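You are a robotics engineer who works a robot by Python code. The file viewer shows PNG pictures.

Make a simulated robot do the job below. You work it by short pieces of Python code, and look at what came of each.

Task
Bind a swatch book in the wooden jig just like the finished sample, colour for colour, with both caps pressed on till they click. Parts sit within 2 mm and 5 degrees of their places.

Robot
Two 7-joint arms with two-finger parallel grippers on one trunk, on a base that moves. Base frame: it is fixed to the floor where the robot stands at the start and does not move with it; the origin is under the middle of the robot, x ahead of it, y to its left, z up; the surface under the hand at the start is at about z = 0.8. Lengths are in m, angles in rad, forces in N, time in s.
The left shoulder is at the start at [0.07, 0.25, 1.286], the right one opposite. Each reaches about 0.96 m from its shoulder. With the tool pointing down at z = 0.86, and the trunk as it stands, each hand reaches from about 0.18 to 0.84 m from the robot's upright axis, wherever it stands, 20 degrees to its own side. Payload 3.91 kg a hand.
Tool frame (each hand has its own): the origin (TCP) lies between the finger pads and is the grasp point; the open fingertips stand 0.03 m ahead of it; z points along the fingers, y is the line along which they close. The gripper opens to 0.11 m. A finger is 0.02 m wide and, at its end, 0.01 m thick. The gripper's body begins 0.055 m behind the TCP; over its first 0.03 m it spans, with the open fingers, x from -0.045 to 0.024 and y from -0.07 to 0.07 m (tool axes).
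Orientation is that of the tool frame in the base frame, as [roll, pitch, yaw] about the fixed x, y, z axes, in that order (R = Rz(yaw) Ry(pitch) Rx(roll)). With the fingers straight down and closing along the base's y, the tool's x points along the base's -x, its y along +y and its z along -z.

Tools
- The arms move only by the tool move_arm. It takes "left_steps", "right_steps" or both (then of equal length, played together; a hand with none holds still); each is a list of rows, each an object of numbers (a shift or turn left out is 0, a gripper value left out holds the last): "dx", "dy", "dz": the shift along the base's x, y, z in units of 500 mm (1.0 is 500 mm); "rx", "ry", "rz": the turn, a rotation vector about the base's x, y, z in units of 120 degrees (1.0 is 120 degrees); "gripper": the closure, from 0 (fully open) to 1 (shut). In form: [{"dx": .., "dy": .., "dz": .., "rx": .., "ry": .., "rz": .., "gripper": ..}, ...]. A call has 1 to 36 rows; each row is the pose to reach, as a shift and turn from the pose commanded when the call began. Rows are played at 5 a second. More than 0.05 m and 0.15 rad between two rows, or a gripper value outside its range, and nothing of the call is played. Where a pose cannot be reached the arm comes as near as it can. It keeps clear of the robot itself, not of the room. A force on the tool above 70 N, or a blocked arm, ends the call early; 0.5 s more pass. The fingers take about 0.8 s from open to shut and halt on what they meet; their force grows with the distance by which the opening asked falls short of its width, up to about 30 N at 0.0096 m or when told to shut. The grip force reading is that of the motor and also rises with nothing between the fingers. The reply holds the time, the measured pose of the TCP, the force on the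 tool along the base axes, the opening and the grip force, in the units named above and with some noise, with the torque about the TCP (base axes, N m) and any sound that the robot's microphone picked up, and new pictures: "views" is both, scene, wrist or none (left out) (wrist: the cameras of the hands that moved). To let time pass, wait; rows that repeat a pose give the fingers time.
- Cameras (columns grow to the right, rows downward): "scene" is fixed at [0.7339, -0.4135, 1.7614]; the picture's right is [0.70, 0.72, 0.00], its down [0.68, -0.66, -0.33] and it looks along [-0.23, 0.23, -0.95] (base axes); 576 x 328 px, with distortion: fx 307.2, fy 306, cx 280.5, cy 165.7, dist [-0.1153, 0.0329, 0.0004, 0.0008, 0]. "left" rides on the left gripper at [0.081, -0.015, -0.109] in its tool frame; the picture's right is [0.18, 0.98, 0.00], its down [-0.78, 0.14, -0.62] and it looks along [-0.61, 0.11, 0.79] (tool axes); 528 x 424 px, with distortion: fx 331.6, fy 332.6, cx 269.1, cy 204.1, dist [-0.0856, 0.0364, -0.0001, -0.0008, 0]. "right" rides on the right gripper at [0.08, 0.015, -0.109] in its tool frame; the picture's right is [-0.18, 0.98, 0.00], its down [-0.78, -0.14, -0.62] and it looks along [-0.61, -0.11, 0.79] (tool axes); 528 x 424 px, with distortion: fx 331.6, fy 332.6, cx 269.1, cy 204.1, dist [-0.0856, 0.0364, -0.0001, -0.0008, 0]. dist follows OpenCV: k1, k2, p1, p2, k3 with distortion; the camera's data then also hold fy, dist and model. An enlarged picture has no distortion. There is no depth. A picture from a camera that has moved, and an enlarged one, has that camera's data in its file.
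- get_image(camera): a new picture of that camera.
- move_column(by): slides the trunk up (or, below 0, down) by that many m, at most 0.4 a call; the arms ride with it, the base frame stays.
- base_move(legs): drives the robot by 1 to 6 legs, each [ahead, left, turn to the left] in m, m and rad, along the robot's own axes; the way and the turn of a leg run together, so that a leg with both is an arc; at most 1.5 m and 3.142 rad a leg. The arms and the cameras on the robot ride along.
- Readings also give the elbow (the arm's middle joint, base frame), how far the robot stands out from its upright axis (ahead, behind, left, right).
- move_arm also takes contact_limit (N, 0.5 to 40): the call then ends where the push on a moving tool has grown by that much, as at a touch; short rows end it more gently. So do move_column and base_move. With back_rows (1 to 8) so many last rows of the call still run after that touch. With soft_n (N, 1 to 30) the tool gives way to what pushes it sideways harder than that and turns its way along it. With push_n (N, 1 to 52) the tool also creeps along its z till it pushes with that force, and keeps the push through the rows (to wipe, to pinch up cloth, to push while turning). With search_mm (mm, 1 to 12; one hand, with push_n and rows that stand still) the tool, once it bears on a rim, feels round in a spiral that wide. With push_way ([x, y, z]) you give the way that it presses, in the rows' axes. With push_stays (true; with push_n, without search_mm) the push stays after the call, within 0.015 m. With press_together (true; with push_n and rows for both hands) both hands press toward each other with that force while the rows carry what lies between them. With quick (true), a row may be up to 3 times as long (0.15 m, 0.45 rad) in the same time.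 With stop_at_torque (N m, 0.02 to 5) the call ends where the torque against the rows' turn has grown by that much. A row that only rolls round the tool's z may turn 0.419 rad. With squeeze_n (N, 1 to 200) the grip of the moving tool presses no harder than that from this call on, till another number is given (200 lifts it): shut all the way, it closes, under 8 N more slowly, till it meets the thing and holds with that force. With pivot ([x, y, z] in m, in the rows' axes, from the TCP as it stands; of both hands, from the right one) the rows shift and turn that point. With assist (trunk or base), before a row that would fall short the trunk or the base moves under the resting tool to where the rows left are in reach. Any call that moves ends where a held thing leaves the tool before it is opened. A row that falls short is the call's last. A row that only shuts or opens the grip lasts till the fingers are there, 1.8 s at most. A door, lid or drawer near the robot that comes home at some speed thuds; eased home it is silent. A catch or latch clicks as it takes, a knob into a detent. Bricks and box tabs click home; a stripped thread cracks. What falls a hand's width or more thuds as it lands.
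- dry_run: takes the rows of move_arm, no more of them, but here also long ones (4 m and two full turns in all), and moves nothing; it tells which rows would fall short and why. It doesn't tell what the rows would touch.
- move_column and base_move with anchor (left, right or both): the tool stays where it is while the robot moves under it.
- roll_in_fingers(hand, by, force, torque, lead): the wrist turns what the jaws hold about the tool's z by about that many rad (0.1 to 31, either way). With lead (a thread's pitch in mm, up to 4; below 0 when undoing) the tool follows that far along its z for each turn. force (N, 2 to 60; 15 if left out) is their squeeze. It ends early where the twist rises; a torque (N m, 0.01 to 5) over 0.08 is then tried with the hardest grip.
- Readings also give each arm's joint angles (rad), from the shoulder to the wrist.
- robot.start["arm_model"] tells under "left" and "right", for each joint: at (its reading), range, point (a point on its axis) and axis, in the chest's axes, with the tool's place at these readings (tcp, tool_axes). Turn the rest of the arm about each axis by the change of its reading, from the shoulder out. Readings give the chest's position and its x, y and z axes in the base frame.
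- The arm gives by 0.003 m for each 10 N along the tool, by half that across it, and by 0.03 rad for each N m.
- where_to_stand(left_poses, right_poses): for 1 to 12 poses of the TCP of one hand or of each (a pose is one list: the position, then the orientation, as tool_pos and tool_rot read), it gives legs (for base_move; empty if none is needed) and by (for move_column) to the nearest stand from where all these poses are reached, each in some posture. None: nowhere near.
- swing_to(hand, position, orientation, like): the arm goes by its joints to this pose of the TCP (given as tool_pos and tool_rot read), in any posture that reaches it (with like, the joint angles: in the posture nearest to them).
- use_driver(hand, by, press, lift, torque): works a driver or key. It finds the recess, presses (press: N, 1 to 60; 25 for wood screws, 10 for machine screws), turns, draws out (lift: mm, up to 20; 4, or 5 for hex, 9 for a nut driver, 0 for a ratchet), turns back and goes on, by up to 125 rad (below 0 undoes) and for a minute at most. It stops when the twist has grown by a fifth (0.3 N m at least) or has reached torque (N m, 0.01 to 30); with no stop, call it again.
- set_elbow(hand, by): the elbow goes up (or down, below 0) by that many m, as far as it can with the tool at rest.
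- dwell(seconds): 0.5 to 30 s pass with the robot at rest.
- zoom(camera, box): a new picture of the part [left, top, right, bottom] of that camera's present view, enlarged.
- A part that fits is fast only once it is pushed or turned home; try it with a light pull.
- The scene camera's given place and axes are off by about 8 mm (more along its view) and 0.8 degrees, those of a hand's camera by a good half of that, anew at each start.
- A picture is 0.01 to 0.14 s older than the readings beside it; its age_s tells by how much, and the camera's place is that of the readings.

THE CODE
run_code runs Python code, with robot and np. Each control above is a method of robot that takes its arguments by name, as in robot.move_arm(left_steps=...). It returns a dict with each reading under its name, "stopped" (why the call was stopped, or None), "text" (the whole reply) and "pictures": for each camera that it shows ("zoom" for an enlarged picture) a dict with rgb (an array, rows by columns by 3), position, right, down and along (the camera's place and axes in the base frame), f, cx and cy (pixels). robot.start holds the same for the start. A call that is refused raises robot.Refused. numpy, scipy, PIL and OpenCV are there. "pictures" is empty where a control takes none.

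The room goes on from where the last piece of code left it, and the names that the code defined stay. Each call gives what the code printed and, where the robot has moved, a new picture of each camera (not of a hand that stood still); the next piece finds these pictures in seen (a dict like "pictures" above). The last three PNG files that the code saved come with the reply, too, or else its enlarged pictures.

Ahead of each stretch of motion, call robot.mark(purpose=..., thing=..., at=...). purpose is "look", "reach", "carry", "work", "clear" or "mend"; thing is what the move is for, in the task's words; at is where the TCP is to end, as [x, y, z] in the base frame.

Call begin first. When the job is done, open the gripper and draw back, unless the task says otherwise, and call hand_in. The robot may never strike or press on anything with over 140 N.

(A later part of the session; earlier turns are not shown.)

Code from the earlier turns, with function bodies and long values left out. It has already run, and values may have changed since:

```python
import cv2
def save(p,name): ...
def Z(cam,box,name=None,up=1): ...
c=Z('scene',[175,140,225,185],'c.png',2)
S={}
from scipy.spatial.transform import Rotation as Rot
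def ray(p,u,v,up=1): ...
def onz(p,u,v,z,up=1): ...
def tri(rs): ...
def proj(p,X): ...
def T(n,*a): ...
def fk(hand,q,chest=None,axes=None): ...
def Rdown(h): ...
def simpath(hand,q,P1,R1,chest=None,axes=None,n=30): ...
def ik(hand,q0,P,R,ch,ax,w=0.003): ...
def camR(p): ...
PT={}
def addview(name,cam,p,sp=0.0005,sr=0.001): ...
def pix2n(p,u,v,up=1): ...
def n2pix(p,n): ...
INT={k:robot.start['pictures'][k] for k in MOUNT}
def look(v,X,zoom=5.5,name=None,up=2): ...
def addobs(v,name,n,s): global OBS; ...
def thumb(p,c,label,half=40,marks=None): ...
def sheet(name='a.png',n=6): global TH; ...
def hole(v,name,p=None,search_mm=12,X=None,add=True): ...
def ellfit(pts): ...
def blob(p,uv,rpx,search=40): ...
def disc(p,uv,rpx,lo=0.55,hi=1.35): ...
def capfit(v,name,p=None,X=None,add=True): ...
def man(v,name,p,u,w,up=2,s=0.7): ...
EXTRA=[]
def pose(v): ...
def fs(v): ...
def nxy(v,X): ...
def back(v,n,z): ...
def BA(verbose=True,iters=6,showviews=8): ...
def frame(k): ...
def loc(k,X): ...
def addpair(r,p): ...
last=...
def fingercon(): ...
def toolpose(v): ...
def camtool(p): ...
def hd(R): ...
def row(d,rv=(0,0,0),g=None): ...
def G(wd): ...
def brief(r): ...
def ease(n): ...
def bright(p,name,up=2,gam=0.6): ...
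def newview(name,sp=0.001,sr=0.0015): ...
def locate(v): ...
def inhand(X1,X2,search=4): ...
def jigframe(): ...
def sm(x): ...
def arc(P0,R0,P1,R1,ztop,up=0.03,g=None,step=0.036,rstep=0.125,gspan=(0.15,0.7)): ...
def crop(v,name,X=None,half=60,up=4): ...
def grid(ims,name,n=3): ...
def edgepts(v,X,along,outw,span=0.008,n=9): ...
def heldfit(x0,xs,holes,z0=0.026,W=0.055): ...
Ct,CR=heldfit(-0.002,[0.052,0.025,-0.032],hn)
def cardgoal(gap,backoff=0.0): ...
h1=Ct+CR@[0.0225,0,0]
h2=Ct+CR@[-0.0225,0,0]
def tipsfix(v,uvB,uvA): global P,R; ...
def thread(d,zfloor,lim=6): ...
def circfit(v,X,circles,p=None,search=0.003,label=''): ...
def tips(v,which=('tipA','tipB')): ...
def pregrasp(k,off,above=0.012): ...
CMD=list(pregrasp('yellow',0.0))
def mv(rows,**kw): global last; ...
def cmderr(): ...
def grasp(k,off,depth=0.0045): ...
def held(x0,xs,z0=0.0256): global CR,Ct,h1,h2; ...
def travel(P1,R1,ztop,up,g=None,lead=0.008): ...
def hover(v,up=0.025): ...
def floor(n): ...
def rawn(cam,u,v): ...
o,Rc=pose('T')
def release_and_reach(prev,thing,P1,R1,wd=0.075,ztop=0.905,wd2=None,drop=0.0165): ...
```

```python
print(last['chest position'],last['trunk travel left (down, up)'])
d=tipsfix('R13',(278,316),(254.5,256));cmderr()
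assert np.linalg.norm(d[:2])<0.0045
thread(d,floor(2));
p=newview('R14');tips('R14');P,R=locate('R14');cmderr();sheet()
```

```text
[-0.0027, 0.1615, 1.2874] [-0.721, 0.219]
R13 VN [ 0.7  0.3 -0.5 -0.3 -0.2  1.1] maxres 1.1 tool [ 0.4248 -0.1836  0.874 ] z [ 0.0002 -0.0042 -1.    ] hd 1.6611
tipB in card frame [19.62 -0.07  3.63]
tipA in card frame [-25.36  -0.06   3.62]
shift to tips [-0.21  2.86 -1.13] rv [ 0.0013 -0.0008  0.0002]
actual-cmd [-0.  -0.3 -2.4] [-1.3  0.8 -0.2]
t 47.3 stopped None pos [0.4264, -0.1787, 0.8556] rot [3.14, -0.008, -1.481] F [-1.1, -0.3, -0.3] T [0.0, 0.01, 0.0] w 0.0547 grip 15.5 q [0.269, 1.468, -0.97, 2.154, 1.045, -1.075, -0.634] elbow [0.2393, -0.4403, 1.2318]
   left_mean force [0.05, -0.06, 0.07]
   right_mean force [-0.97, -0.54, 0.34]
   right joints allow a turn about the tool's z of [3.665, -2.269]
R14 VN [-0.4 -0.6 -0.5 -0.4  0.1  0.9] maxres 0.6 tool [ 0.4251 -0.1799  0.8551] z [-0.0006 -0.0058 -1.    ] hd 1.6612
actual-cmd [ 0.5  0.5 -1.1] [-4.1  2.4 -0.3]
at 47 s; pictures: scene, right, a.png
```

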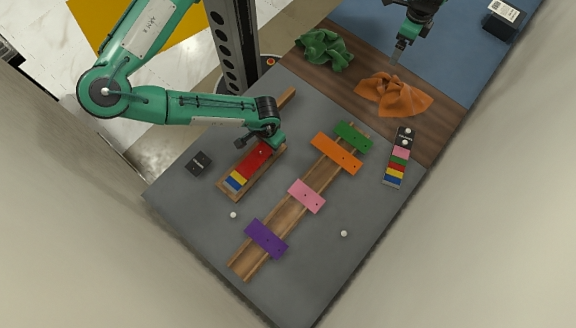

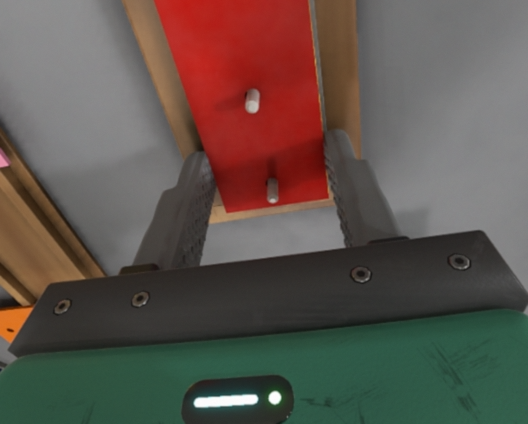

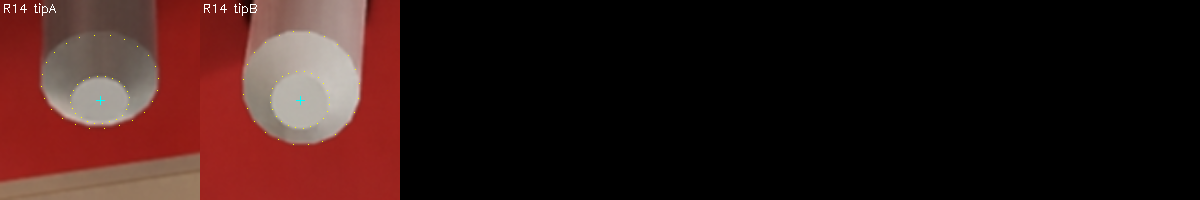

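```python
release_and_reach('red swatch','green swatch',*pregrasp('green',-0.016))
p=newview('R15')
for k in ['green1','green2','orange1']:hole('R15',k,search_mm=5)
P,R=locate('R15');cmderr();sheet()
```

```text
t 47.9 stopped None pos [0.4266, -0.1784, 0.855] rot [3.136, -0.006, -1.472] F [0.2, 0.4, 0.5] T [0.03, 0.04, 0.02] w 0.0754 grip 0.0 q [0.271, 1.466, -0.97, 2.152, 1.047, -1.077, -0.644] elbow [0.2393, -0.4403, 1.2318]
   left_mean force [0.14, 0.24, 0.41]
   right_mean force [-0.08, 0.06, 0.37]
   right joints allow a turn about the tool's z of [3.665, -2.269]
21 every row is in reach
t 52.4 stopped None pos [0.6081, 0.0552, 0.8567] rot [3.139, -0.005, -3.041] F [-0.9, -0.4, 0.4] T [-0.01, -0.03, 0.03] w 0.0754 grip 0.0 q [0.639, 0.651, -0.852, 1.656, 0.883, -1.651, 0.85] elbow [0.3764, -0.2353, 1.0312]
   right joints allow a turn about the tool's z of [2.967, -4.014]
R15 VN [-0.8  0.1  0.4 -1.9 -0.3  0.1] maxres 1.2 tool [0.6067 0.0538 0.856 ] z [-0.0029 -0.001  -1.    ] hd 0.0989
actual-cmd [ 0.5  0.7 -0.5] [-1.   2.9  5.1]
at 52 s; pictures: scene, right, a.png
```

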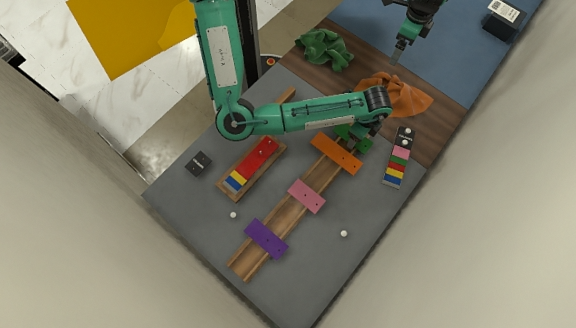

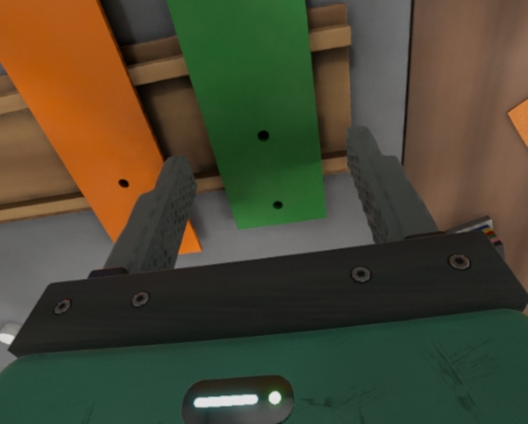

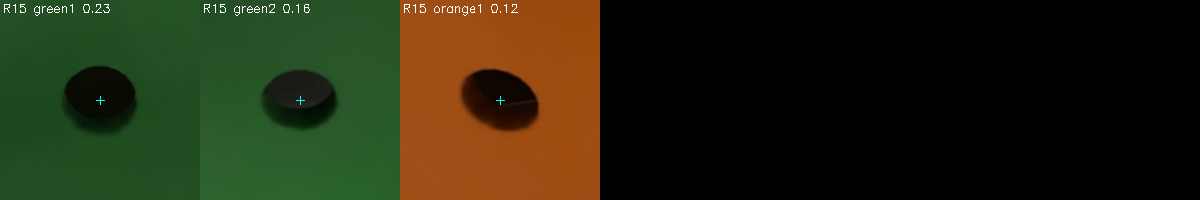

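```python
P,R=CMD;grasp('green',-0.016,0.004)
held(-0.016,[0.052,0.025,-0.04],0.026);sheet('b.png')
assert 0.052<last['right_width']<0.056 and 0.023<Ct[2]<0.0282
robot.mark(purpose='carry',thing='green swatch',at=[float(x) for x in [*cardgoal(0)[0][:2],0.8565]])
def hover(v,up=0.025,backoff=0.0025):
    Pg,Rg=cardgoal(0.004,backoff);travel(Pg,Rg,0.905,up)
    p=newview(v);print(camtool(p)[0],Pg)
    grid([crop('T','h1',h1),crop('T','h2',h2)],'a.png',2)
hover('R16',backoff=0.003)
```

```text
[ 0.     0.    -0.016] [-0. -0.  0.]
t 54.3 stopped None pos [0.6082, 0.0551, 0.8407] rot [3.141, -0.006, -3.039] F [-0.4, 0.0, 1.8] T [0.01, -0.01, -0.01] w 0.0546 grip 13.3 q [0.627, 0.641, -0.86, 1.628, 0.866, -1.625, 0.84] elbow [0.3729, -0.233, 1.0272]
   left_mean force [-0.19, 0.0, 0.09]
   right_mean force [0.05, -0.01, 0.2]
   right joints allow a turn about the tool's z of [2.967, -4.014]
held [-16.21   0.07  26.66   0.63  -5.59  -1.31  -0.02   0.04] cost 2.3 71
21 every row is in reach
t 58.8 stopped None pos [0.4284, -0.2103, 0.8764] rot [3.139, -0.009, -1.476] F [-0.9, 0.2, 0.5] T [0.02, 0.02, -0.02] w 0.0546 grip 13.8 q [0.258, 1.571, -0.955, 2.154, 1.131, -1.012, -0.71] elbow [0.2311, -0.4471, 1.2736]
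   right joints allow a turn about the tool's z of [3.665, -2.269]
[ 0.4285 -0.2115  0.8771] [ 0.4274 -0.2103  0.8772]
at 59 s; pictures: scene, right, b.png, a.png
```

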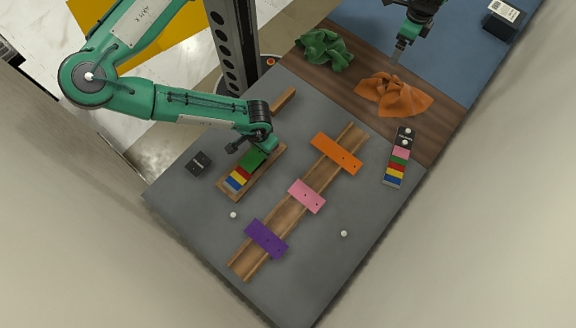

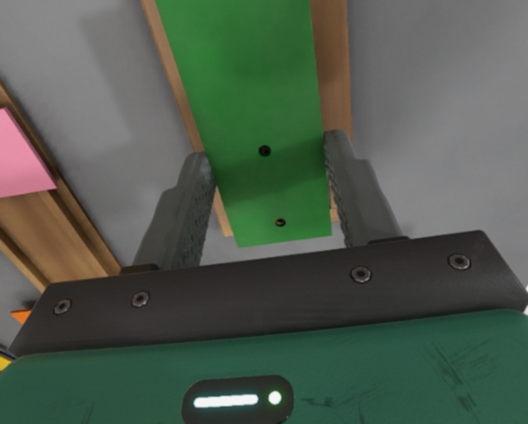

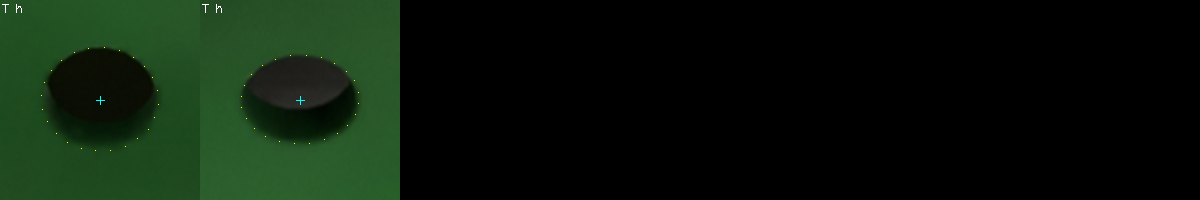

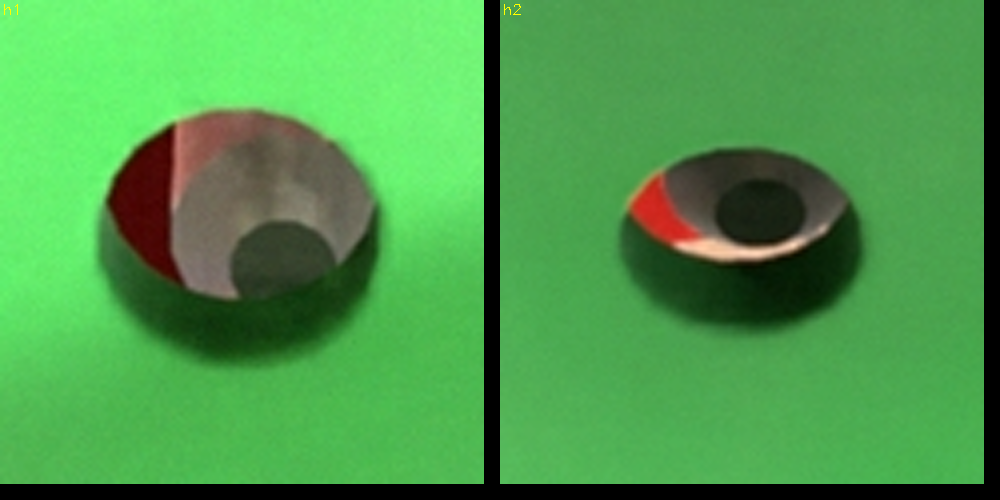

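```python
d=tipsfix('R16',(283,266),(260.5,212));cmderr()
assert np.linalg.norm(d[:2])<0.005
thread(d,floor(3));
p=newview('R17');tips('R17');P,R=locate('R17');cmderr();sheet()
```

```text
R16 VN [-0.8  0.5 -0.8 -0.3  0.3  0.3] maxres 0.8 tool [ 0.4277 -0.211   0.8764] z [-0.0022 -0.0099 -0.9999] hd 1.6677
tipB in card frame [18.6   0.12  5.69]
tipA in card frame [-26.37  -0.01   5.55]
shift to tips [-0.45  3.84 -3.13] rv [ 0.0042 -0.0022 -0.0028]
actual-cmd [ 0.3 -0.7 -0.8] [-4.2  2.2  2.8]
t 61.0 stopped None pos [0.4268, -0.2067, 0.8572] rot [-3.136, -0.003, -1.474] F [-0.7, -1.1, 3.4] T [0.0, -0.07, -0.02] w 0.0546 grip 13.6 q [0.241, 1.531, -0.967, 2.128, 1.086, -0.995, -0.696] elbow [0.2342, -0.4429, 1.2564]
   left_mean force [-0.05, 0.23, 0.09]
   right_mean force [-0.1, -1.1, 3.11]
   right joints allow a turn about the tool's z of [3.665, -2.269]
R17 VN [-0.6 -0.4 -0.7 -0.5  0.2  1.4] maxres 1.0 tool [ 0.427  -0.2065  0.8572] z [ 0.0057 -0.0027 -1.    ] hd 1.6665
actual-cmd [ 0.  -0.1  0. ] [-1.4 -3.6  4.4]
at 61 s; pictures: scene, right, a.png
```

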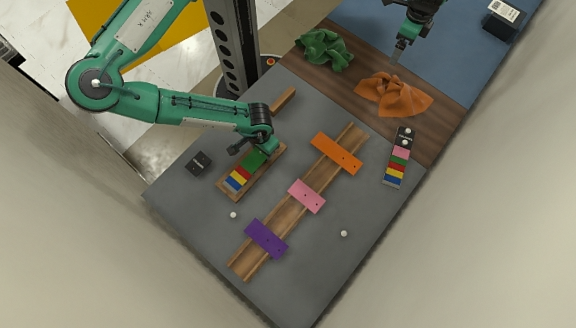

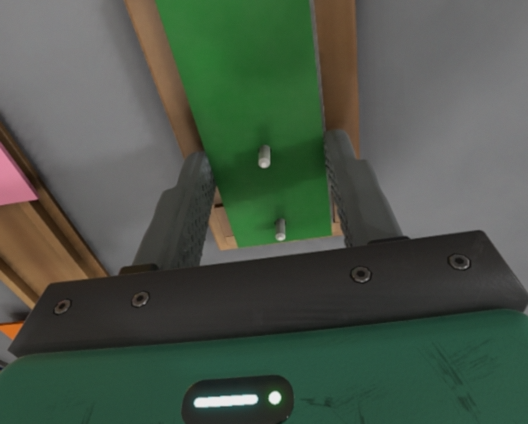

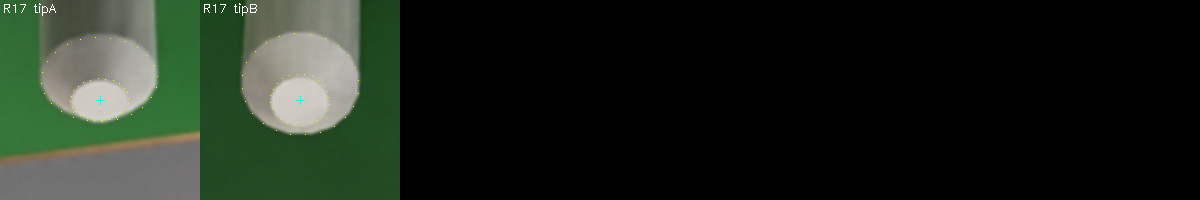

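```python
Xt=back('R2',pix2n(S['x'],668,455,2),PT['pink1'][2])
for t in (0.002,0.0025,0.003):print(t,n2pix(S['x'],nxy('R2',Xt-[0,0,t]))*2+.5)
def release_and_reach(prev,thing,P1,R1,wd=0.075,ztop=0.905,wd2=None,drop=0.0165,ease_up=0.0):
    robot.mark(purpose='clear',thing=prev,at=[float(x) for x in [CMD[0][0],CMD[0][1],0.884]])
    mv([row([0,0,ease_up],g=G(wd))])
    robot.mark(purpose='reach',thing=thing,at=[float(x) for x in P1-[0,0,drop]])
    travel(P1,R1,ztop,max(0.012,0.884-CMD[0][2]),g=None if wd2 is None else (G(wd),G(wd2)))
release_and_reach('green swatch','pink swatch',*pregrasp('pink',-0.005),ease_up=0.001)
p=newview('R18')
for k in ['pink1','pink2']:hole('R18',k,search_mm=5)
P,R=locate('R18');cmderr();TH=[]
S['st4']=look('S',jigframe()[0]-[0,0.01,0.015],6,'a.png');
```

```text
0.002 [674.0211 441.921 ]
0.0025 [675.5128 438.6809]
0.003 [676.999  435.4525]
t 62.0 stopped None pos [0.4268, -0.2069, 0.8569] rot [-3.138, -0.001, -1.474] F [-0.8, 0.4, 0.2] T [0.0, -0.01, -0.03] w 0.0745 grip 0.1 q [0.241, 1.532, -0.967, 2.128, 1.087, -0.993, -0.698] elbow [0.2361, -0.4465, 1.2571]
   right joints allow a turn about the tool's z of [3.665, -2.269]
21 every row is in reach
t 66.2 stopped None pos [0.6409, -0.2024, 0.8571] rot [-3.141, -0.004, -3.04] F [-0.1, -1.8, -0.6] T [0.02, -0.05, -0.02] w 0.0745 grip 0.1 q [0.557, 1.087, -0.794, 1.522, 1.166, -1.388, 0.438] elbow [0.3166, -0.3694, 1.1228]
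   right joints allow a turn about the tool's z of [4.014, -3.491]
R18 VN [ 0.5  0.4  0.4  0.1 -0.2  0.6] maxres 0.5 tool [ 0.6403 -0.2031  0.8556] z [-0.0029 -0.0006 -1.    ] hd 0.1008
actual-cmd [ 0.3  0.8 -0.8] [-0.6  2.9  6.8]
at 66 s; pictures: scene, right, a.png
```

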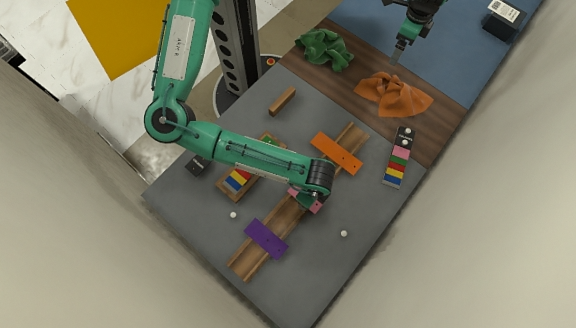

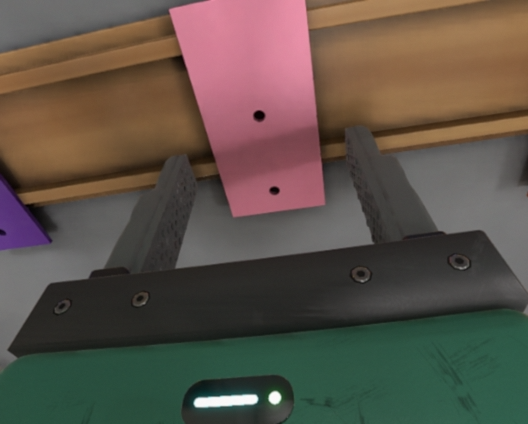

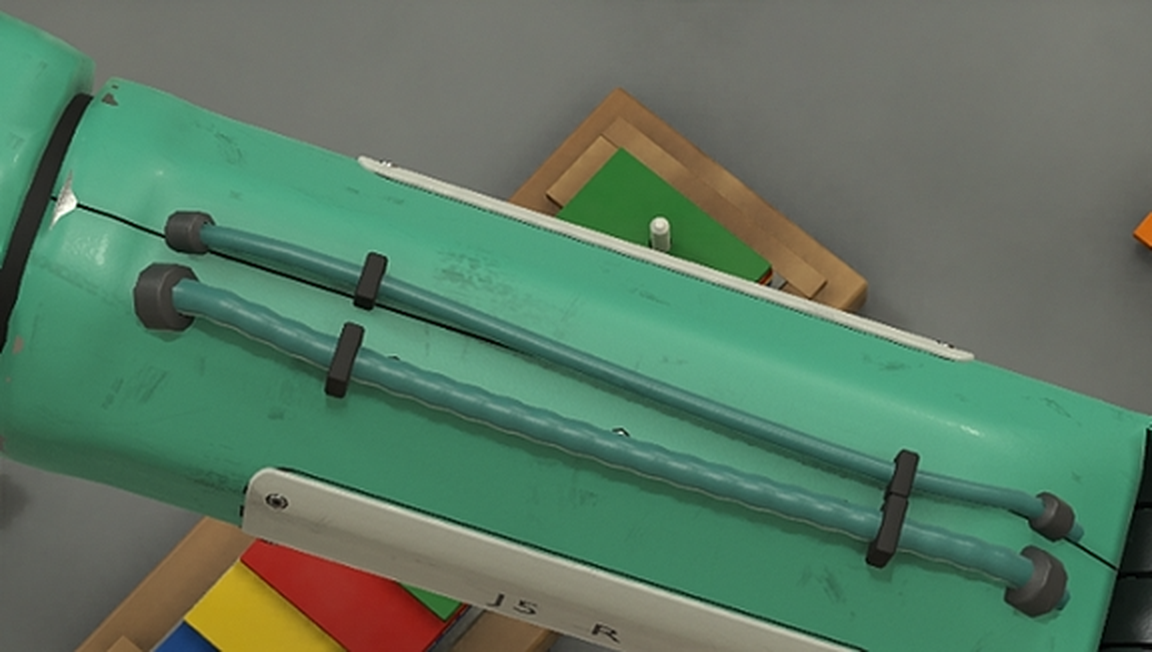

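```python
def floor(n):return PT['g1'][2]+0.003*n+max(0,Ct[2]+0.003-0.03)
P,R=CMD;grasp('pink',-0.005,0.004)
held(-0.005,[0.048,0.025,-0.033],0.026);sheet('b.png')
assert 0.052<last['right_width']<0.056 and 0.023<Ct[2]<0.0282
robot.mark(purpose='carry',thing='pink swatch',at=[float(x) for x in [*cardgoal(0)[0][:2],0.861]])
hover('R19',backoff=0.0025)
```

```text
[ 0.     0.    -0.016] [-0. -0.  0.]
t 68.7 stopped None pos [0.6406, -0.2047, 0.842] rot [-3.141, -0.003, -3.04] F [-1.4, 1.5, 4.9] T [-0.04, -0.03, 0.01] w 0.0543 grip 14.2 q [0.541, 1.075, -0.798, 1.497, 1.155, -1.361, 0.426] elbow [0.318, -0.3701, 1.1202]
   left_mean force [0.2, -0.04, 0.05]
   right_mean force [-0.74, 0.61, 3.58]
   right joints allow a turn about the tool's z of [4.014, -3.491]
held [-5.91 -0.   27.79  2.53 -4.32  8.07 -0.04  0.11] cost 0.5 71
21 every row is in reach
t 73.0 stopped None pos [0.4268, -0.199, 0.8779] rot [-3.141, -0.008, -1.466] F [0.1, -0.5, 0.3] T [0.01, -0.01, 0.0] w 0.0542 grip 13.5 q [0.25, 1.553, -0.935, 2.171, 1.115, -1.037, -0.696] elbow [0.2322, -0.4488, 1.2676]
   right joints allow a turn about the tool's z of [3.665, -2.269]
[ 0.4267 -0.201   0.8775] [ 0.4264 -0.1996  0.8782]
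at 73 s; pictures: scene, right, b.png, a.png
```

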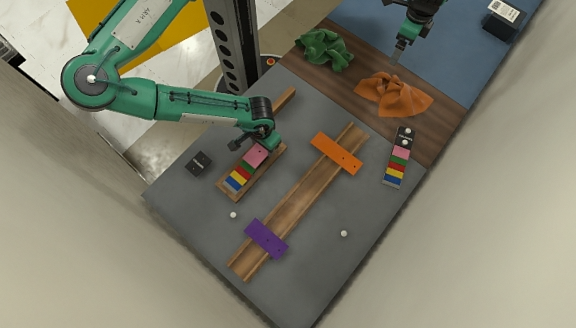

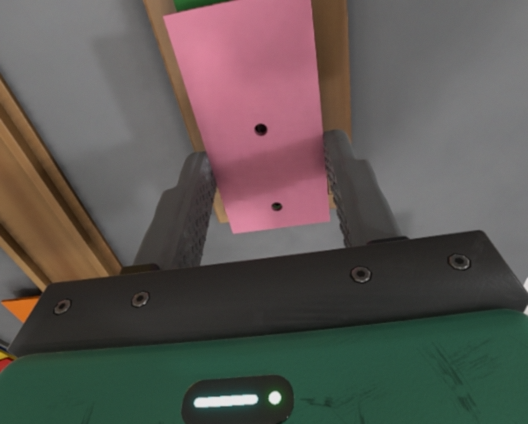

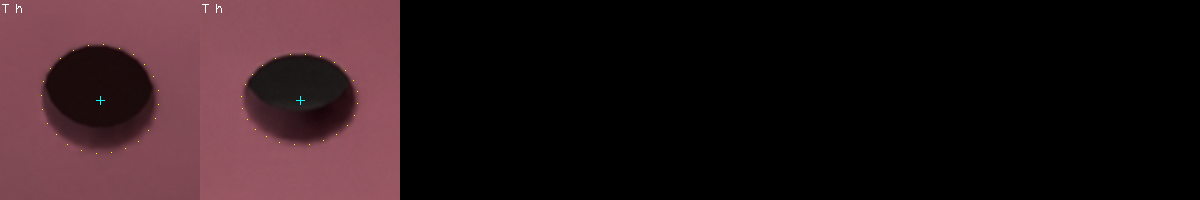

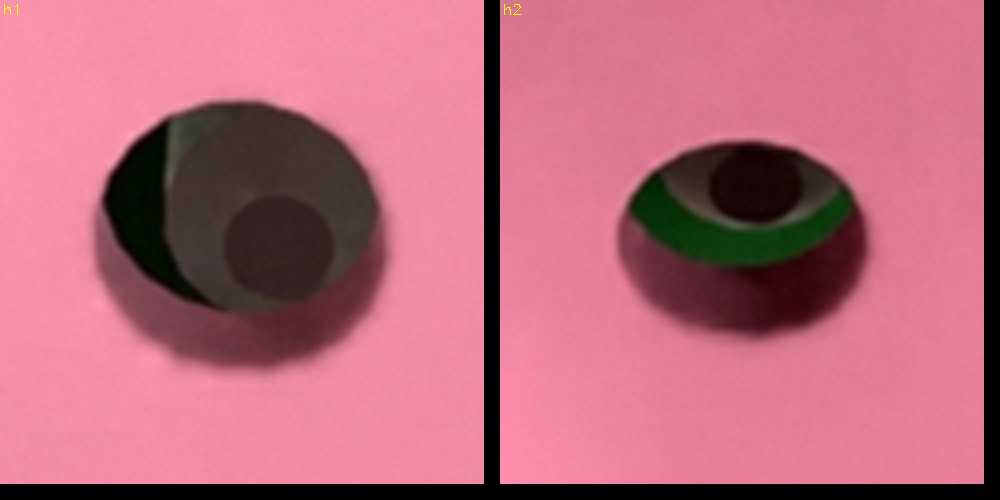

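```python
held(Ct[0],[0.048,0.025,-0.033],Ct[2]);TH=[]
d=tipsfix('R19',(278.5,244),(255.5,185));cmderr()
assert np.linalg.norm(d[:2])<0.005
thread(d,floor(4));
p=newview('R20');tips('R20');P,R=locate('R20');cmderr()
# cover: its holes and corners in the scene camera
BA(['tip','cap','g1'],iters=3)
for k,X in dict(cover1=[0.3054,-0.3993,0.81],cover2=[0.301,-0.3537,0.81]).items():
    uv={'cover1':(480,413),'cover2':(622,270)}[k];PT[k]=back('S',pix2n(c,*uv,2),0.8144);print(k,PT[k])
print(np.linalg.norm(PT['cover1']-PT['cover2']),np.arctan2(frame('cover')[1][1],frame('cover')[1][0]))
for uv in [(584,152),(756,300),(519,537),(348,386)]:print(loc('cover',back('S',pix2n(c,*uv,2),0.8144)))
sheet()
```

```text
held [-5.91  0.01 27.87 -0.93 -5.23  7.5   0.01  0.08] cost 35.2 71
R19 VN [-0.3  1.   0.2  0.2  0.1  0.6] maxres 1.0 tool [ 0.4265 -0.2     0.8777] z [ 0.0013 -0.0052 -1.    ] hd 1.6769
tipB in card frame [19.58  0.1   5.83]
tipA in card frame [-25.4   -0.05   5.87]
shift to tips [-0.31  2.89 -3.35] rv [ 0.0001 -0.0001 -0.0032]
actual-cmd [ 0.  -0.4 -0.6] [-0.6 -3.4  2.7]
t 75.0 stopped None pos [0.4267, -0.1963, 0.8619] rot [-3.141, -0.008, -1.466] F [-0.1, 0.0, 0.7] T [0.02, -0.02, -0.02] w 0.0542 grip 13.5 q [0.237, 1.517, -0.946, 2.147, 1.079, -1.031, -0.686] elbow [0.2368, -0.4464, 1.2526]
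   left_mean force [0.27, 0.26, 0.44]
   right_mean force [-0.2, 0.13, -0.26]
   right joints allow a turn about the tool's z of [3.665, -2.269]
R20 VN [-0.2 -0.6 -0.  -0.1  0.1  0.1] maxres 0.6 tool [ 0.4259 -0.1971  0.8608] z [ 0.0009 -0.0058 -1.    ] hd 1.6776
actual-cmd [-0.3 -0.4 -1.5] [-1.3 -2.8  6.6]
chi2 62.1 nobs 128
scene [-0.0021  0.0068  0.013   0.003  -0.0033  0.0003  0.0016 -0.0003] [0.0022 0.0026 0.0043 0.0027 0.0023 0.0014 0.0043 0.001 ]
left [ 0.0008 -0.0014 -0.0014  0.0032 -0.0014 -0.0054  0.0006 -0.0001] [0.0014 0.0018 0.0019 0.0036 0.0027 0.0022 0.0042 0.0025]
right [ 0.0012 -0.0001 -0.001  -0.0064 -0.0025  0.0004 -0.0009 -0.0005] [0.0003 0.0006 0.0008 0.0015 0.0011 0.0011 0.0018 0.0013]
R13 [ 0.7  0.4 -0.4 -0.1 -0.2  0.6] (0.6, 'tipA')
R14 [-0.4 -0.5 -0.3 -0.2  0.1 -0. ] (0.1, 'tipB')
R15 [-0.5 -0.1  0.5 -0.4 -0.  -0. ] (0.1, 'orange1')
R16 [-0.8  0.5 -0.5 -0.1  0.3 -0.2] (0.5, 'tipA')
R17 [-0.6 -0.3 -0.4 -0.3  0.2  0.6] (0.3, 'tipA')
R18 [ 0.6  0.5  0.4  0.2 -0.3  0.1] (0.0, 'pink2')
R19 [-0.3  1.1  0.4  0.4  0.1  0.1] (0.1, 'tipB')
R20 [-0.2 -0.6  0.2  0.1  0.1 -0.7] (0.4, 'tipB')
cap1 [ 0.5119 -0.4084  0.8101] [0.0004 0.0004 0.001 ]
cap2 [ 0.7876 -0.206   0.8101] [0.0005 0.0005 0.001 ]
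g1 [ 0.392  -0.1539  0.8182] [0.0004 0.0004 0.001 ]
tipA [ 0.4235 -0.1688  0.8441] [0.0003 0.0004 0.0009]
tipB [ 0.4277 -0.2136  0.8441] [0.0003 0.0004 0.0009]
pitch 0.04496709898808388
cover1 [ 0.3095 -0.4028  0.8144]
cover2 [ 0.3051 -0.3581  0.8144]
0.04489868089858995 1.6694898164577332
[37.3 27.2  0. ]
[ 36.9 -28.3  -0. ]
[-37.3 -27.5   0. ]
[-37.2  27.3   0. ]
at 75 s; pictures: scene, right, a.png
```

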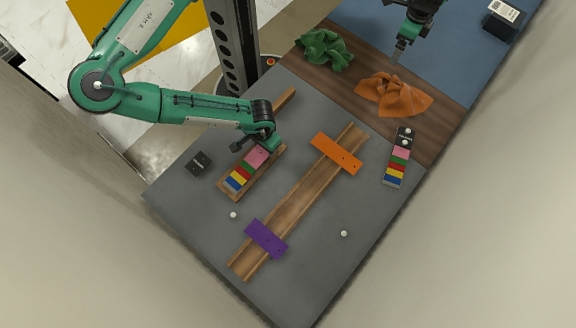

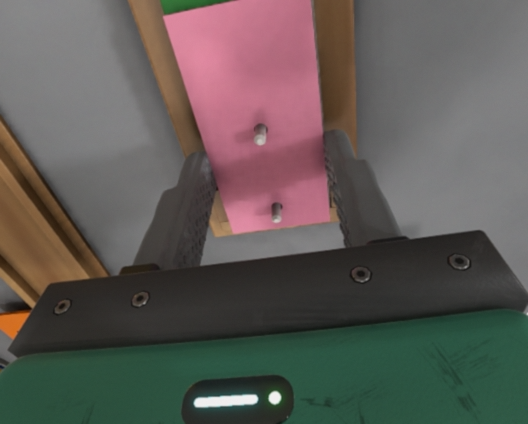

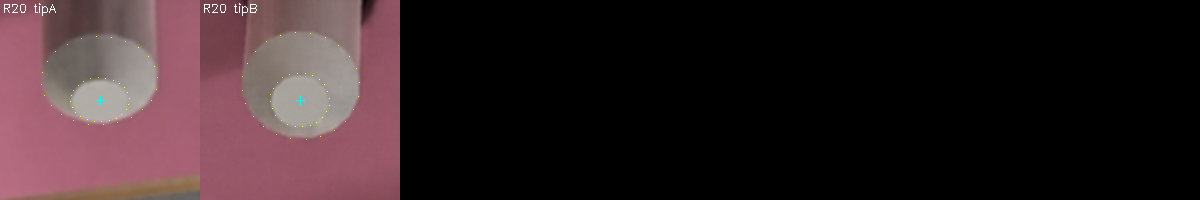

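```python
for k in ['cover1','cover2']:
    n,f=circfit('S',PT[k],[(0.0031,0)],p=c,search=0.002,label=k);addobs('S',k,n,0.4/f)
release_and_reach('pink swatch','black cover',*pregrasp('cover',0.0,0.02),drop=0.024)
p=newview('R21')
for k in ['cover1','cover2']:
    n,f=circfit('R21',PT[k],[(0.0031,0)],search=0.006,label=k);addobs('R21',k,n,0.5/f)
sheet()
```

```text
t 75.7 stopped None pos [0.4272, -0.1963, 0.8618] rot [3.141, -0.004, -1.464] F [-0.3, -0.7, 0.0] T [-0.01, 0.01, 0.03] w 0.0751 grip 0.1 q [0.237, 1.515, -0.946, 2.145, 1.082, -1.033, -0.688] elbow [0.2365, -0.4465, 1.25]
   left_mean force [0.26, 0.15, -0.25]
   right_mean force [-0.22, -0.62, -0.15]
   right joints allow a turn about the tool's z of [3.665, -2.269]
15 every row is in reach
t 78.9 stopped None pos [0.3076, -0.38, 0.864] rot [3.141, -0.004, -1.464] F [1.0, 0.0, -0.5] T [0.0, 0.03, 0.01] w 0.0751 grip 0.0 q [0.133, 1.927, -1.365, 2.059, 1.225, -0.347, -0.997] elbow [0.2009, -0.4327, 1.4057]
   right joints allow a turn about the tool's z of [4.189, -4.887]
at 79 s; pictures: scene, right, a.png
```

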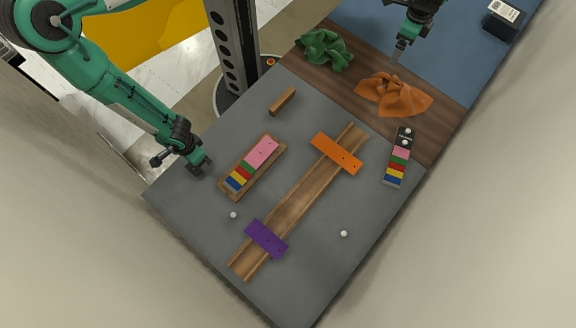

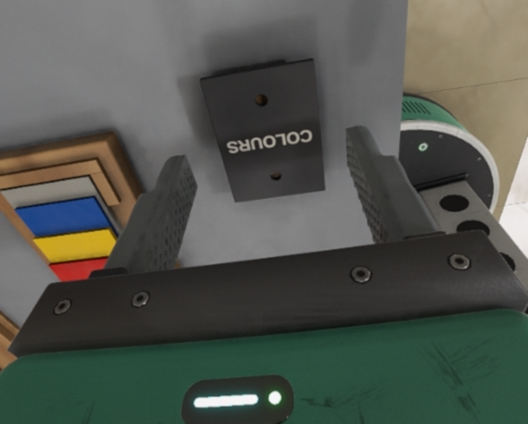

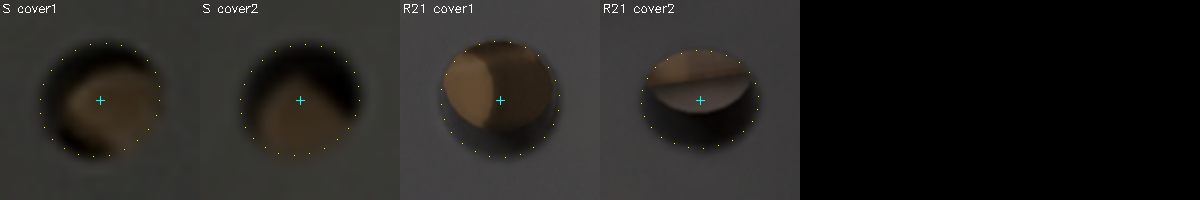

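```python
EXTRA.append(lambda:[(np.linalg.norm(PT['cover1']-PT['cover2'])-0.045)/0.00008,(PT['cover1'][2]-PT['cover2'][2])/0.0001])
BA(['cover'],iters=3,showviews=1);P,R=toolpose('R21');cmderr()
bright(Z('right',[180,45,345,210]),'a.png',gam=0.7)
S['st5']=look('S',jigframe()[0]-jigframe()[1]*0.065-[0,0,0.02],3.8,'b.png');
Z('right',[0,130,180,290],'c.png',2);
```

```text
chi2 63.4 nobs 132
scene [-0.0023  0.0066  0.013   0.0027 -0.003  -0.0001  0.0016 -0.0004] [0.0022 0.0026 0.0043 0.0027 0.0022 0.0013 0.0043 0.001 ]
left [ 0.0008 -0.0015 -0.0014  0.0033 -0.0013 -0.0056  0.0006 -0.0001] [0.0014 0.0018 0.0019 0.0036 0.0027 0.0021 0.0042 0.0025]
right [ 0.0012 -0.0001 -0.001  -0.0064 -0.0023  0.0002 -0.0009 -0.0004] [0.0003 0.0006 0.0008 0.0015 0.001  0.0011 0.0018 0.0013]
R21 [-0.7  0.3  0.3  0.2  0.3  0.3] (0.1, 'cover2')
cover1 [ 0.3096 -0.4031  0.8151] [0.0006 0.0005 0.0013]
cover2 [ 0.3055 -0.3583  0.8151] [0.0006 0.0005 0.0013]
pitch 0.04496801378039952
actual-cmd [ 1.3 -0.3 -0.3] [-3.5  2.1  6. ]
at 79 s; pictures: a.png, b.png, c.png
```

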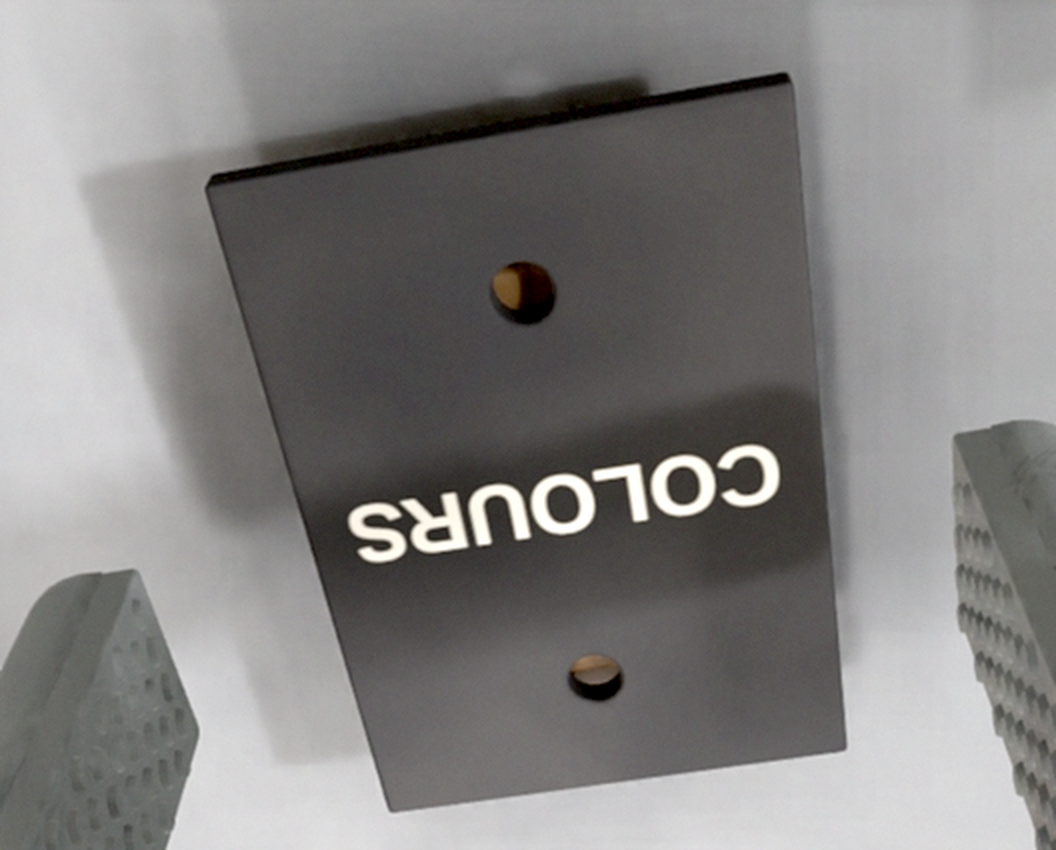

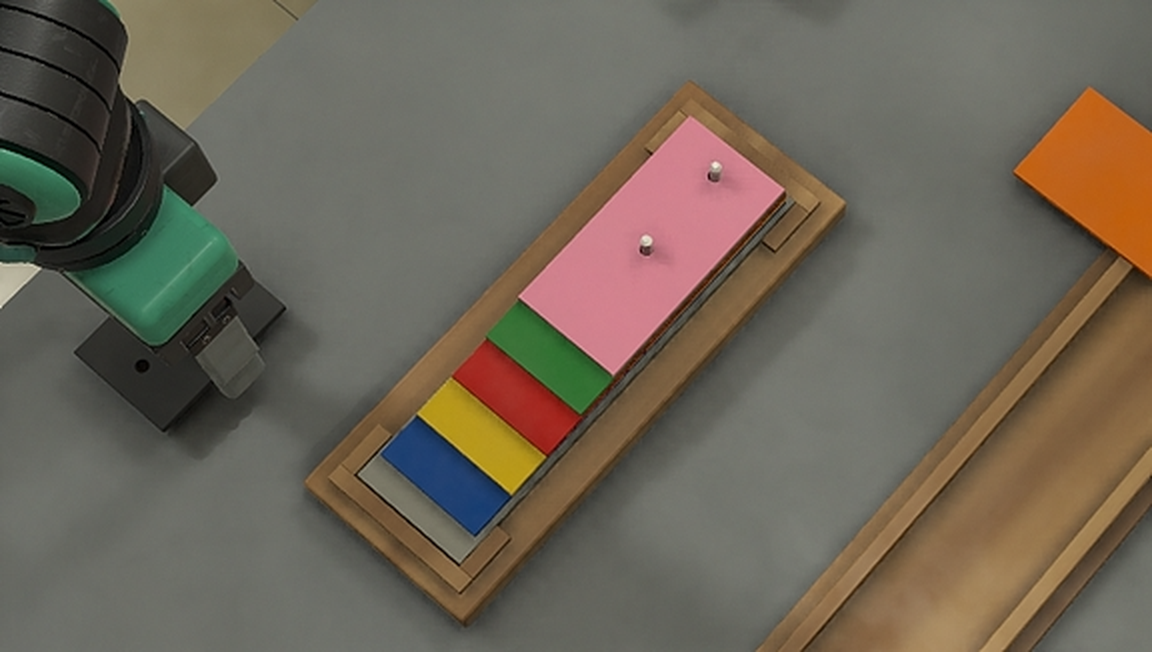

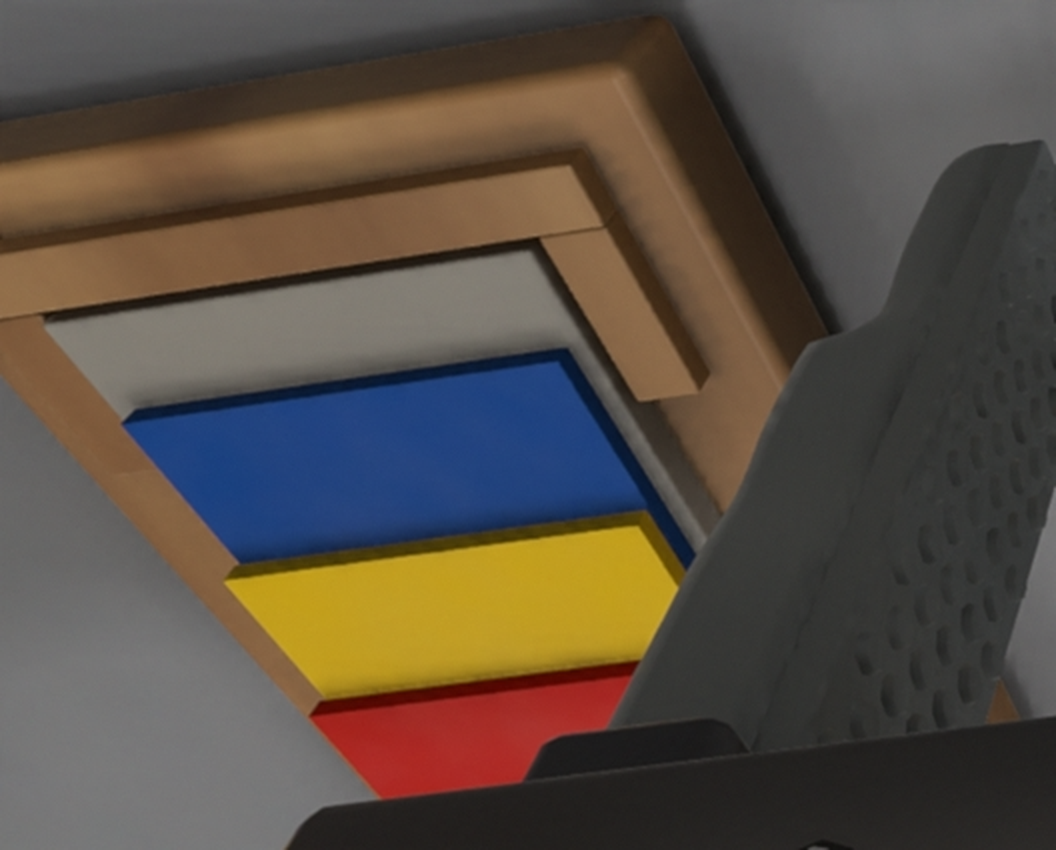

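```python
P,R=(P+CMD[0])/2,CMD[1];grasp('cover',0.0,0.0042)
held(0.0,[0.028,0.02,-0.028],0.026);sheet('b.png')
assert 0.052<last['right_width']<0.056 and 0.023<Ct[2]<0.0282 and np.linalg.norm(Rot.from_matrix(CR).as_rotvec())<0.025
robot.mark(purpose='carry',thing='black cover',at=[float(x) for x in [*cardgoal(0)[0][:2],0.864]])
Pg,Rg=cardgoal(0.005,0.003);travel(Pg,Rg,0.9,0.034)
p=newview('R22');print(camtool(p)[0],Pg)
grid([crop('T','h1',h1),crop('T','h2',h2)],'a.png',2)
```

```text
[-0.0004 -0.0001 -0.0233] [ 0.     -0.     -0.0061]
t 81.2 stopped None pos [0.3086, -0.3795, 0.8405] rot [-3.14, 0.001, -1.472] F [0.1, -0.3, 1.0] T [0.0, -0.01, 0.03] w 0.0541 grip 14.4 q [0.136, 1.869, -1.382, 2.018, 1.166, -0.342, -0.942] elbow [0.2045, -0.4442, 1.3849]
   left_mean force [-0.22, 0.01, -0.06]
   right_mean force [-0.03, 0.04, -0.18]
   right joints allow a turn about the tool's z of [4.189, -4.887]
held [-0.36  0.05 25.92 -2.86  0.9   0.67 -0.11  0.06] cost 34.3 71
15 every row is in reach
t 84.4 stopped None pos [0.4273, -0.194, 0.8761] rot [-3.132, 0.0, -1.473] F [0.1, -0.2, -0.2] T [0.01, 0.0, 0.03] w 0.0541 grip 14.2 q [0.262, 1.545, -0.948, 2.176, 1.1, -1.035, -0.67] elbow [0.2331, -0.4453, 1.2629]
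   right joints allow a turn about the tool's z of [3.665, -2.269]
[ 0.4261 -0.194   0.8767] [ 0.4259 -0.1946  0.8774]
at 84 s; pictures: scene, right, b.png, a.png
```

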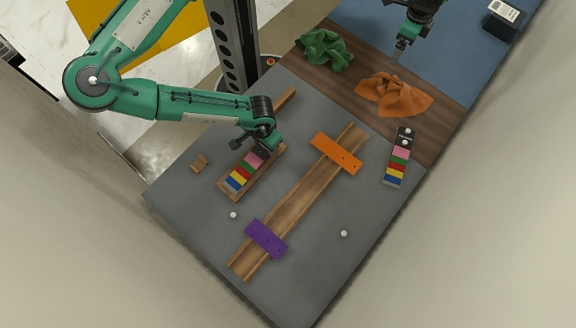

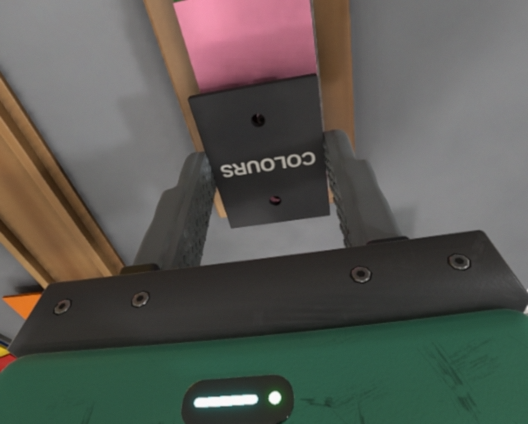

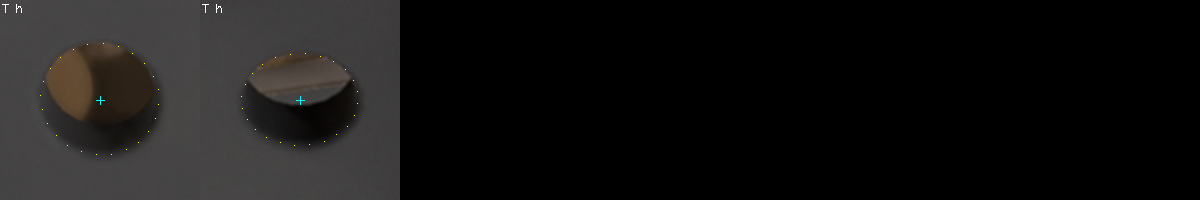

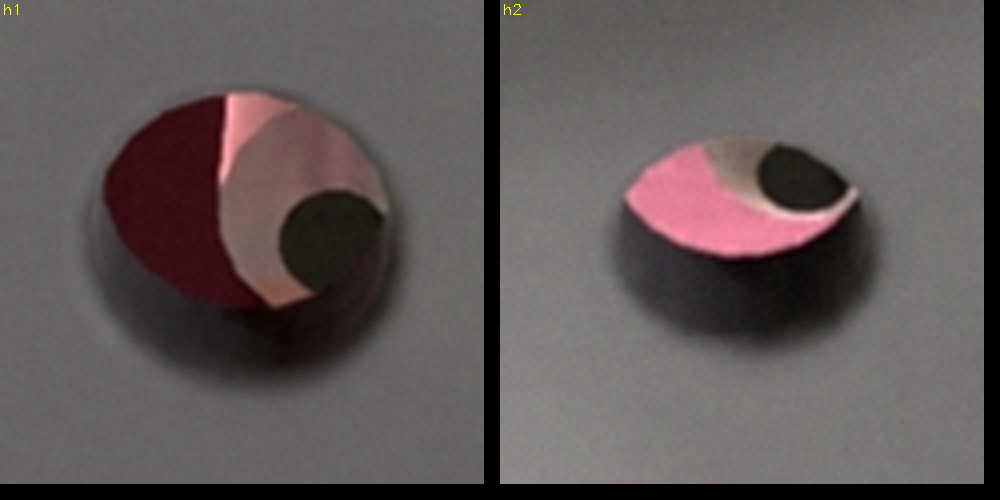

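```python
d=tipsfix('R22',(335,242),(306,174));cmderr()
assert np.linalg.norm(d[:2])<0.005
d[2]+=0.0015
thread(d,PT['g1'][2]+0.015);
p=newview('R23');tips('R23');P,R=locate('R23');cmderr();sheet()
S['cap1z']=look('S',PT['cap1'],6,'b.png')
```

```text
R22 VN [ 0.6 -0.6 -0.2 -0.2 -0.2 -0.7] maxres 0.6 tool [ 0.4268 -0.1946  0.8765] z [ 0.0089  0.0002 -1.    ] hd 1.6671
tipB in card frame [19.33  1.13  6.56]
tipA in card frame [-25.64   1.06   6.49]
shift to tips [-1.35  3.03 -4.04] rv [ 0.001   0.0061 -0.0015]
actual-cmd [ 0.9 -0.  -1. ] [-1.  -6.1  1.5]
t 86.3 stopped None pos [0.4261, -0.1916, 0.8645] rot [-3.141, -0.007, -1.472] F [-0.2, 0.7, 0.9] T [0.04, -0.02, 0.01] w 0.0541 grip 14.6 q [0.255, 1.513, -0.955, 2.159, 1.075, -1.045, -0.665] elbow [0.2345, -0.444, 1.2513]
   left_mean force [-0.25, 0.22, 0.09]
   right_mean force [0.11, 0.34, -0.04]
   right joints allow a turn about the tool's z of [3.665, -2.269]
R23 VN [-0.3 -0.8  0.6  0.2  0.1 -0.6] maxres 0.8 tool [ 0.4255 -0.1917  0.8643] z [ 0.0019 -0.0057 -1.    ] hd 1.667
actual-cmd [ 1.  -0.1 -0.6] [-7.9 -5.2  3. ]
at 86 s; pictures: scene, right, a.png, b.png
```

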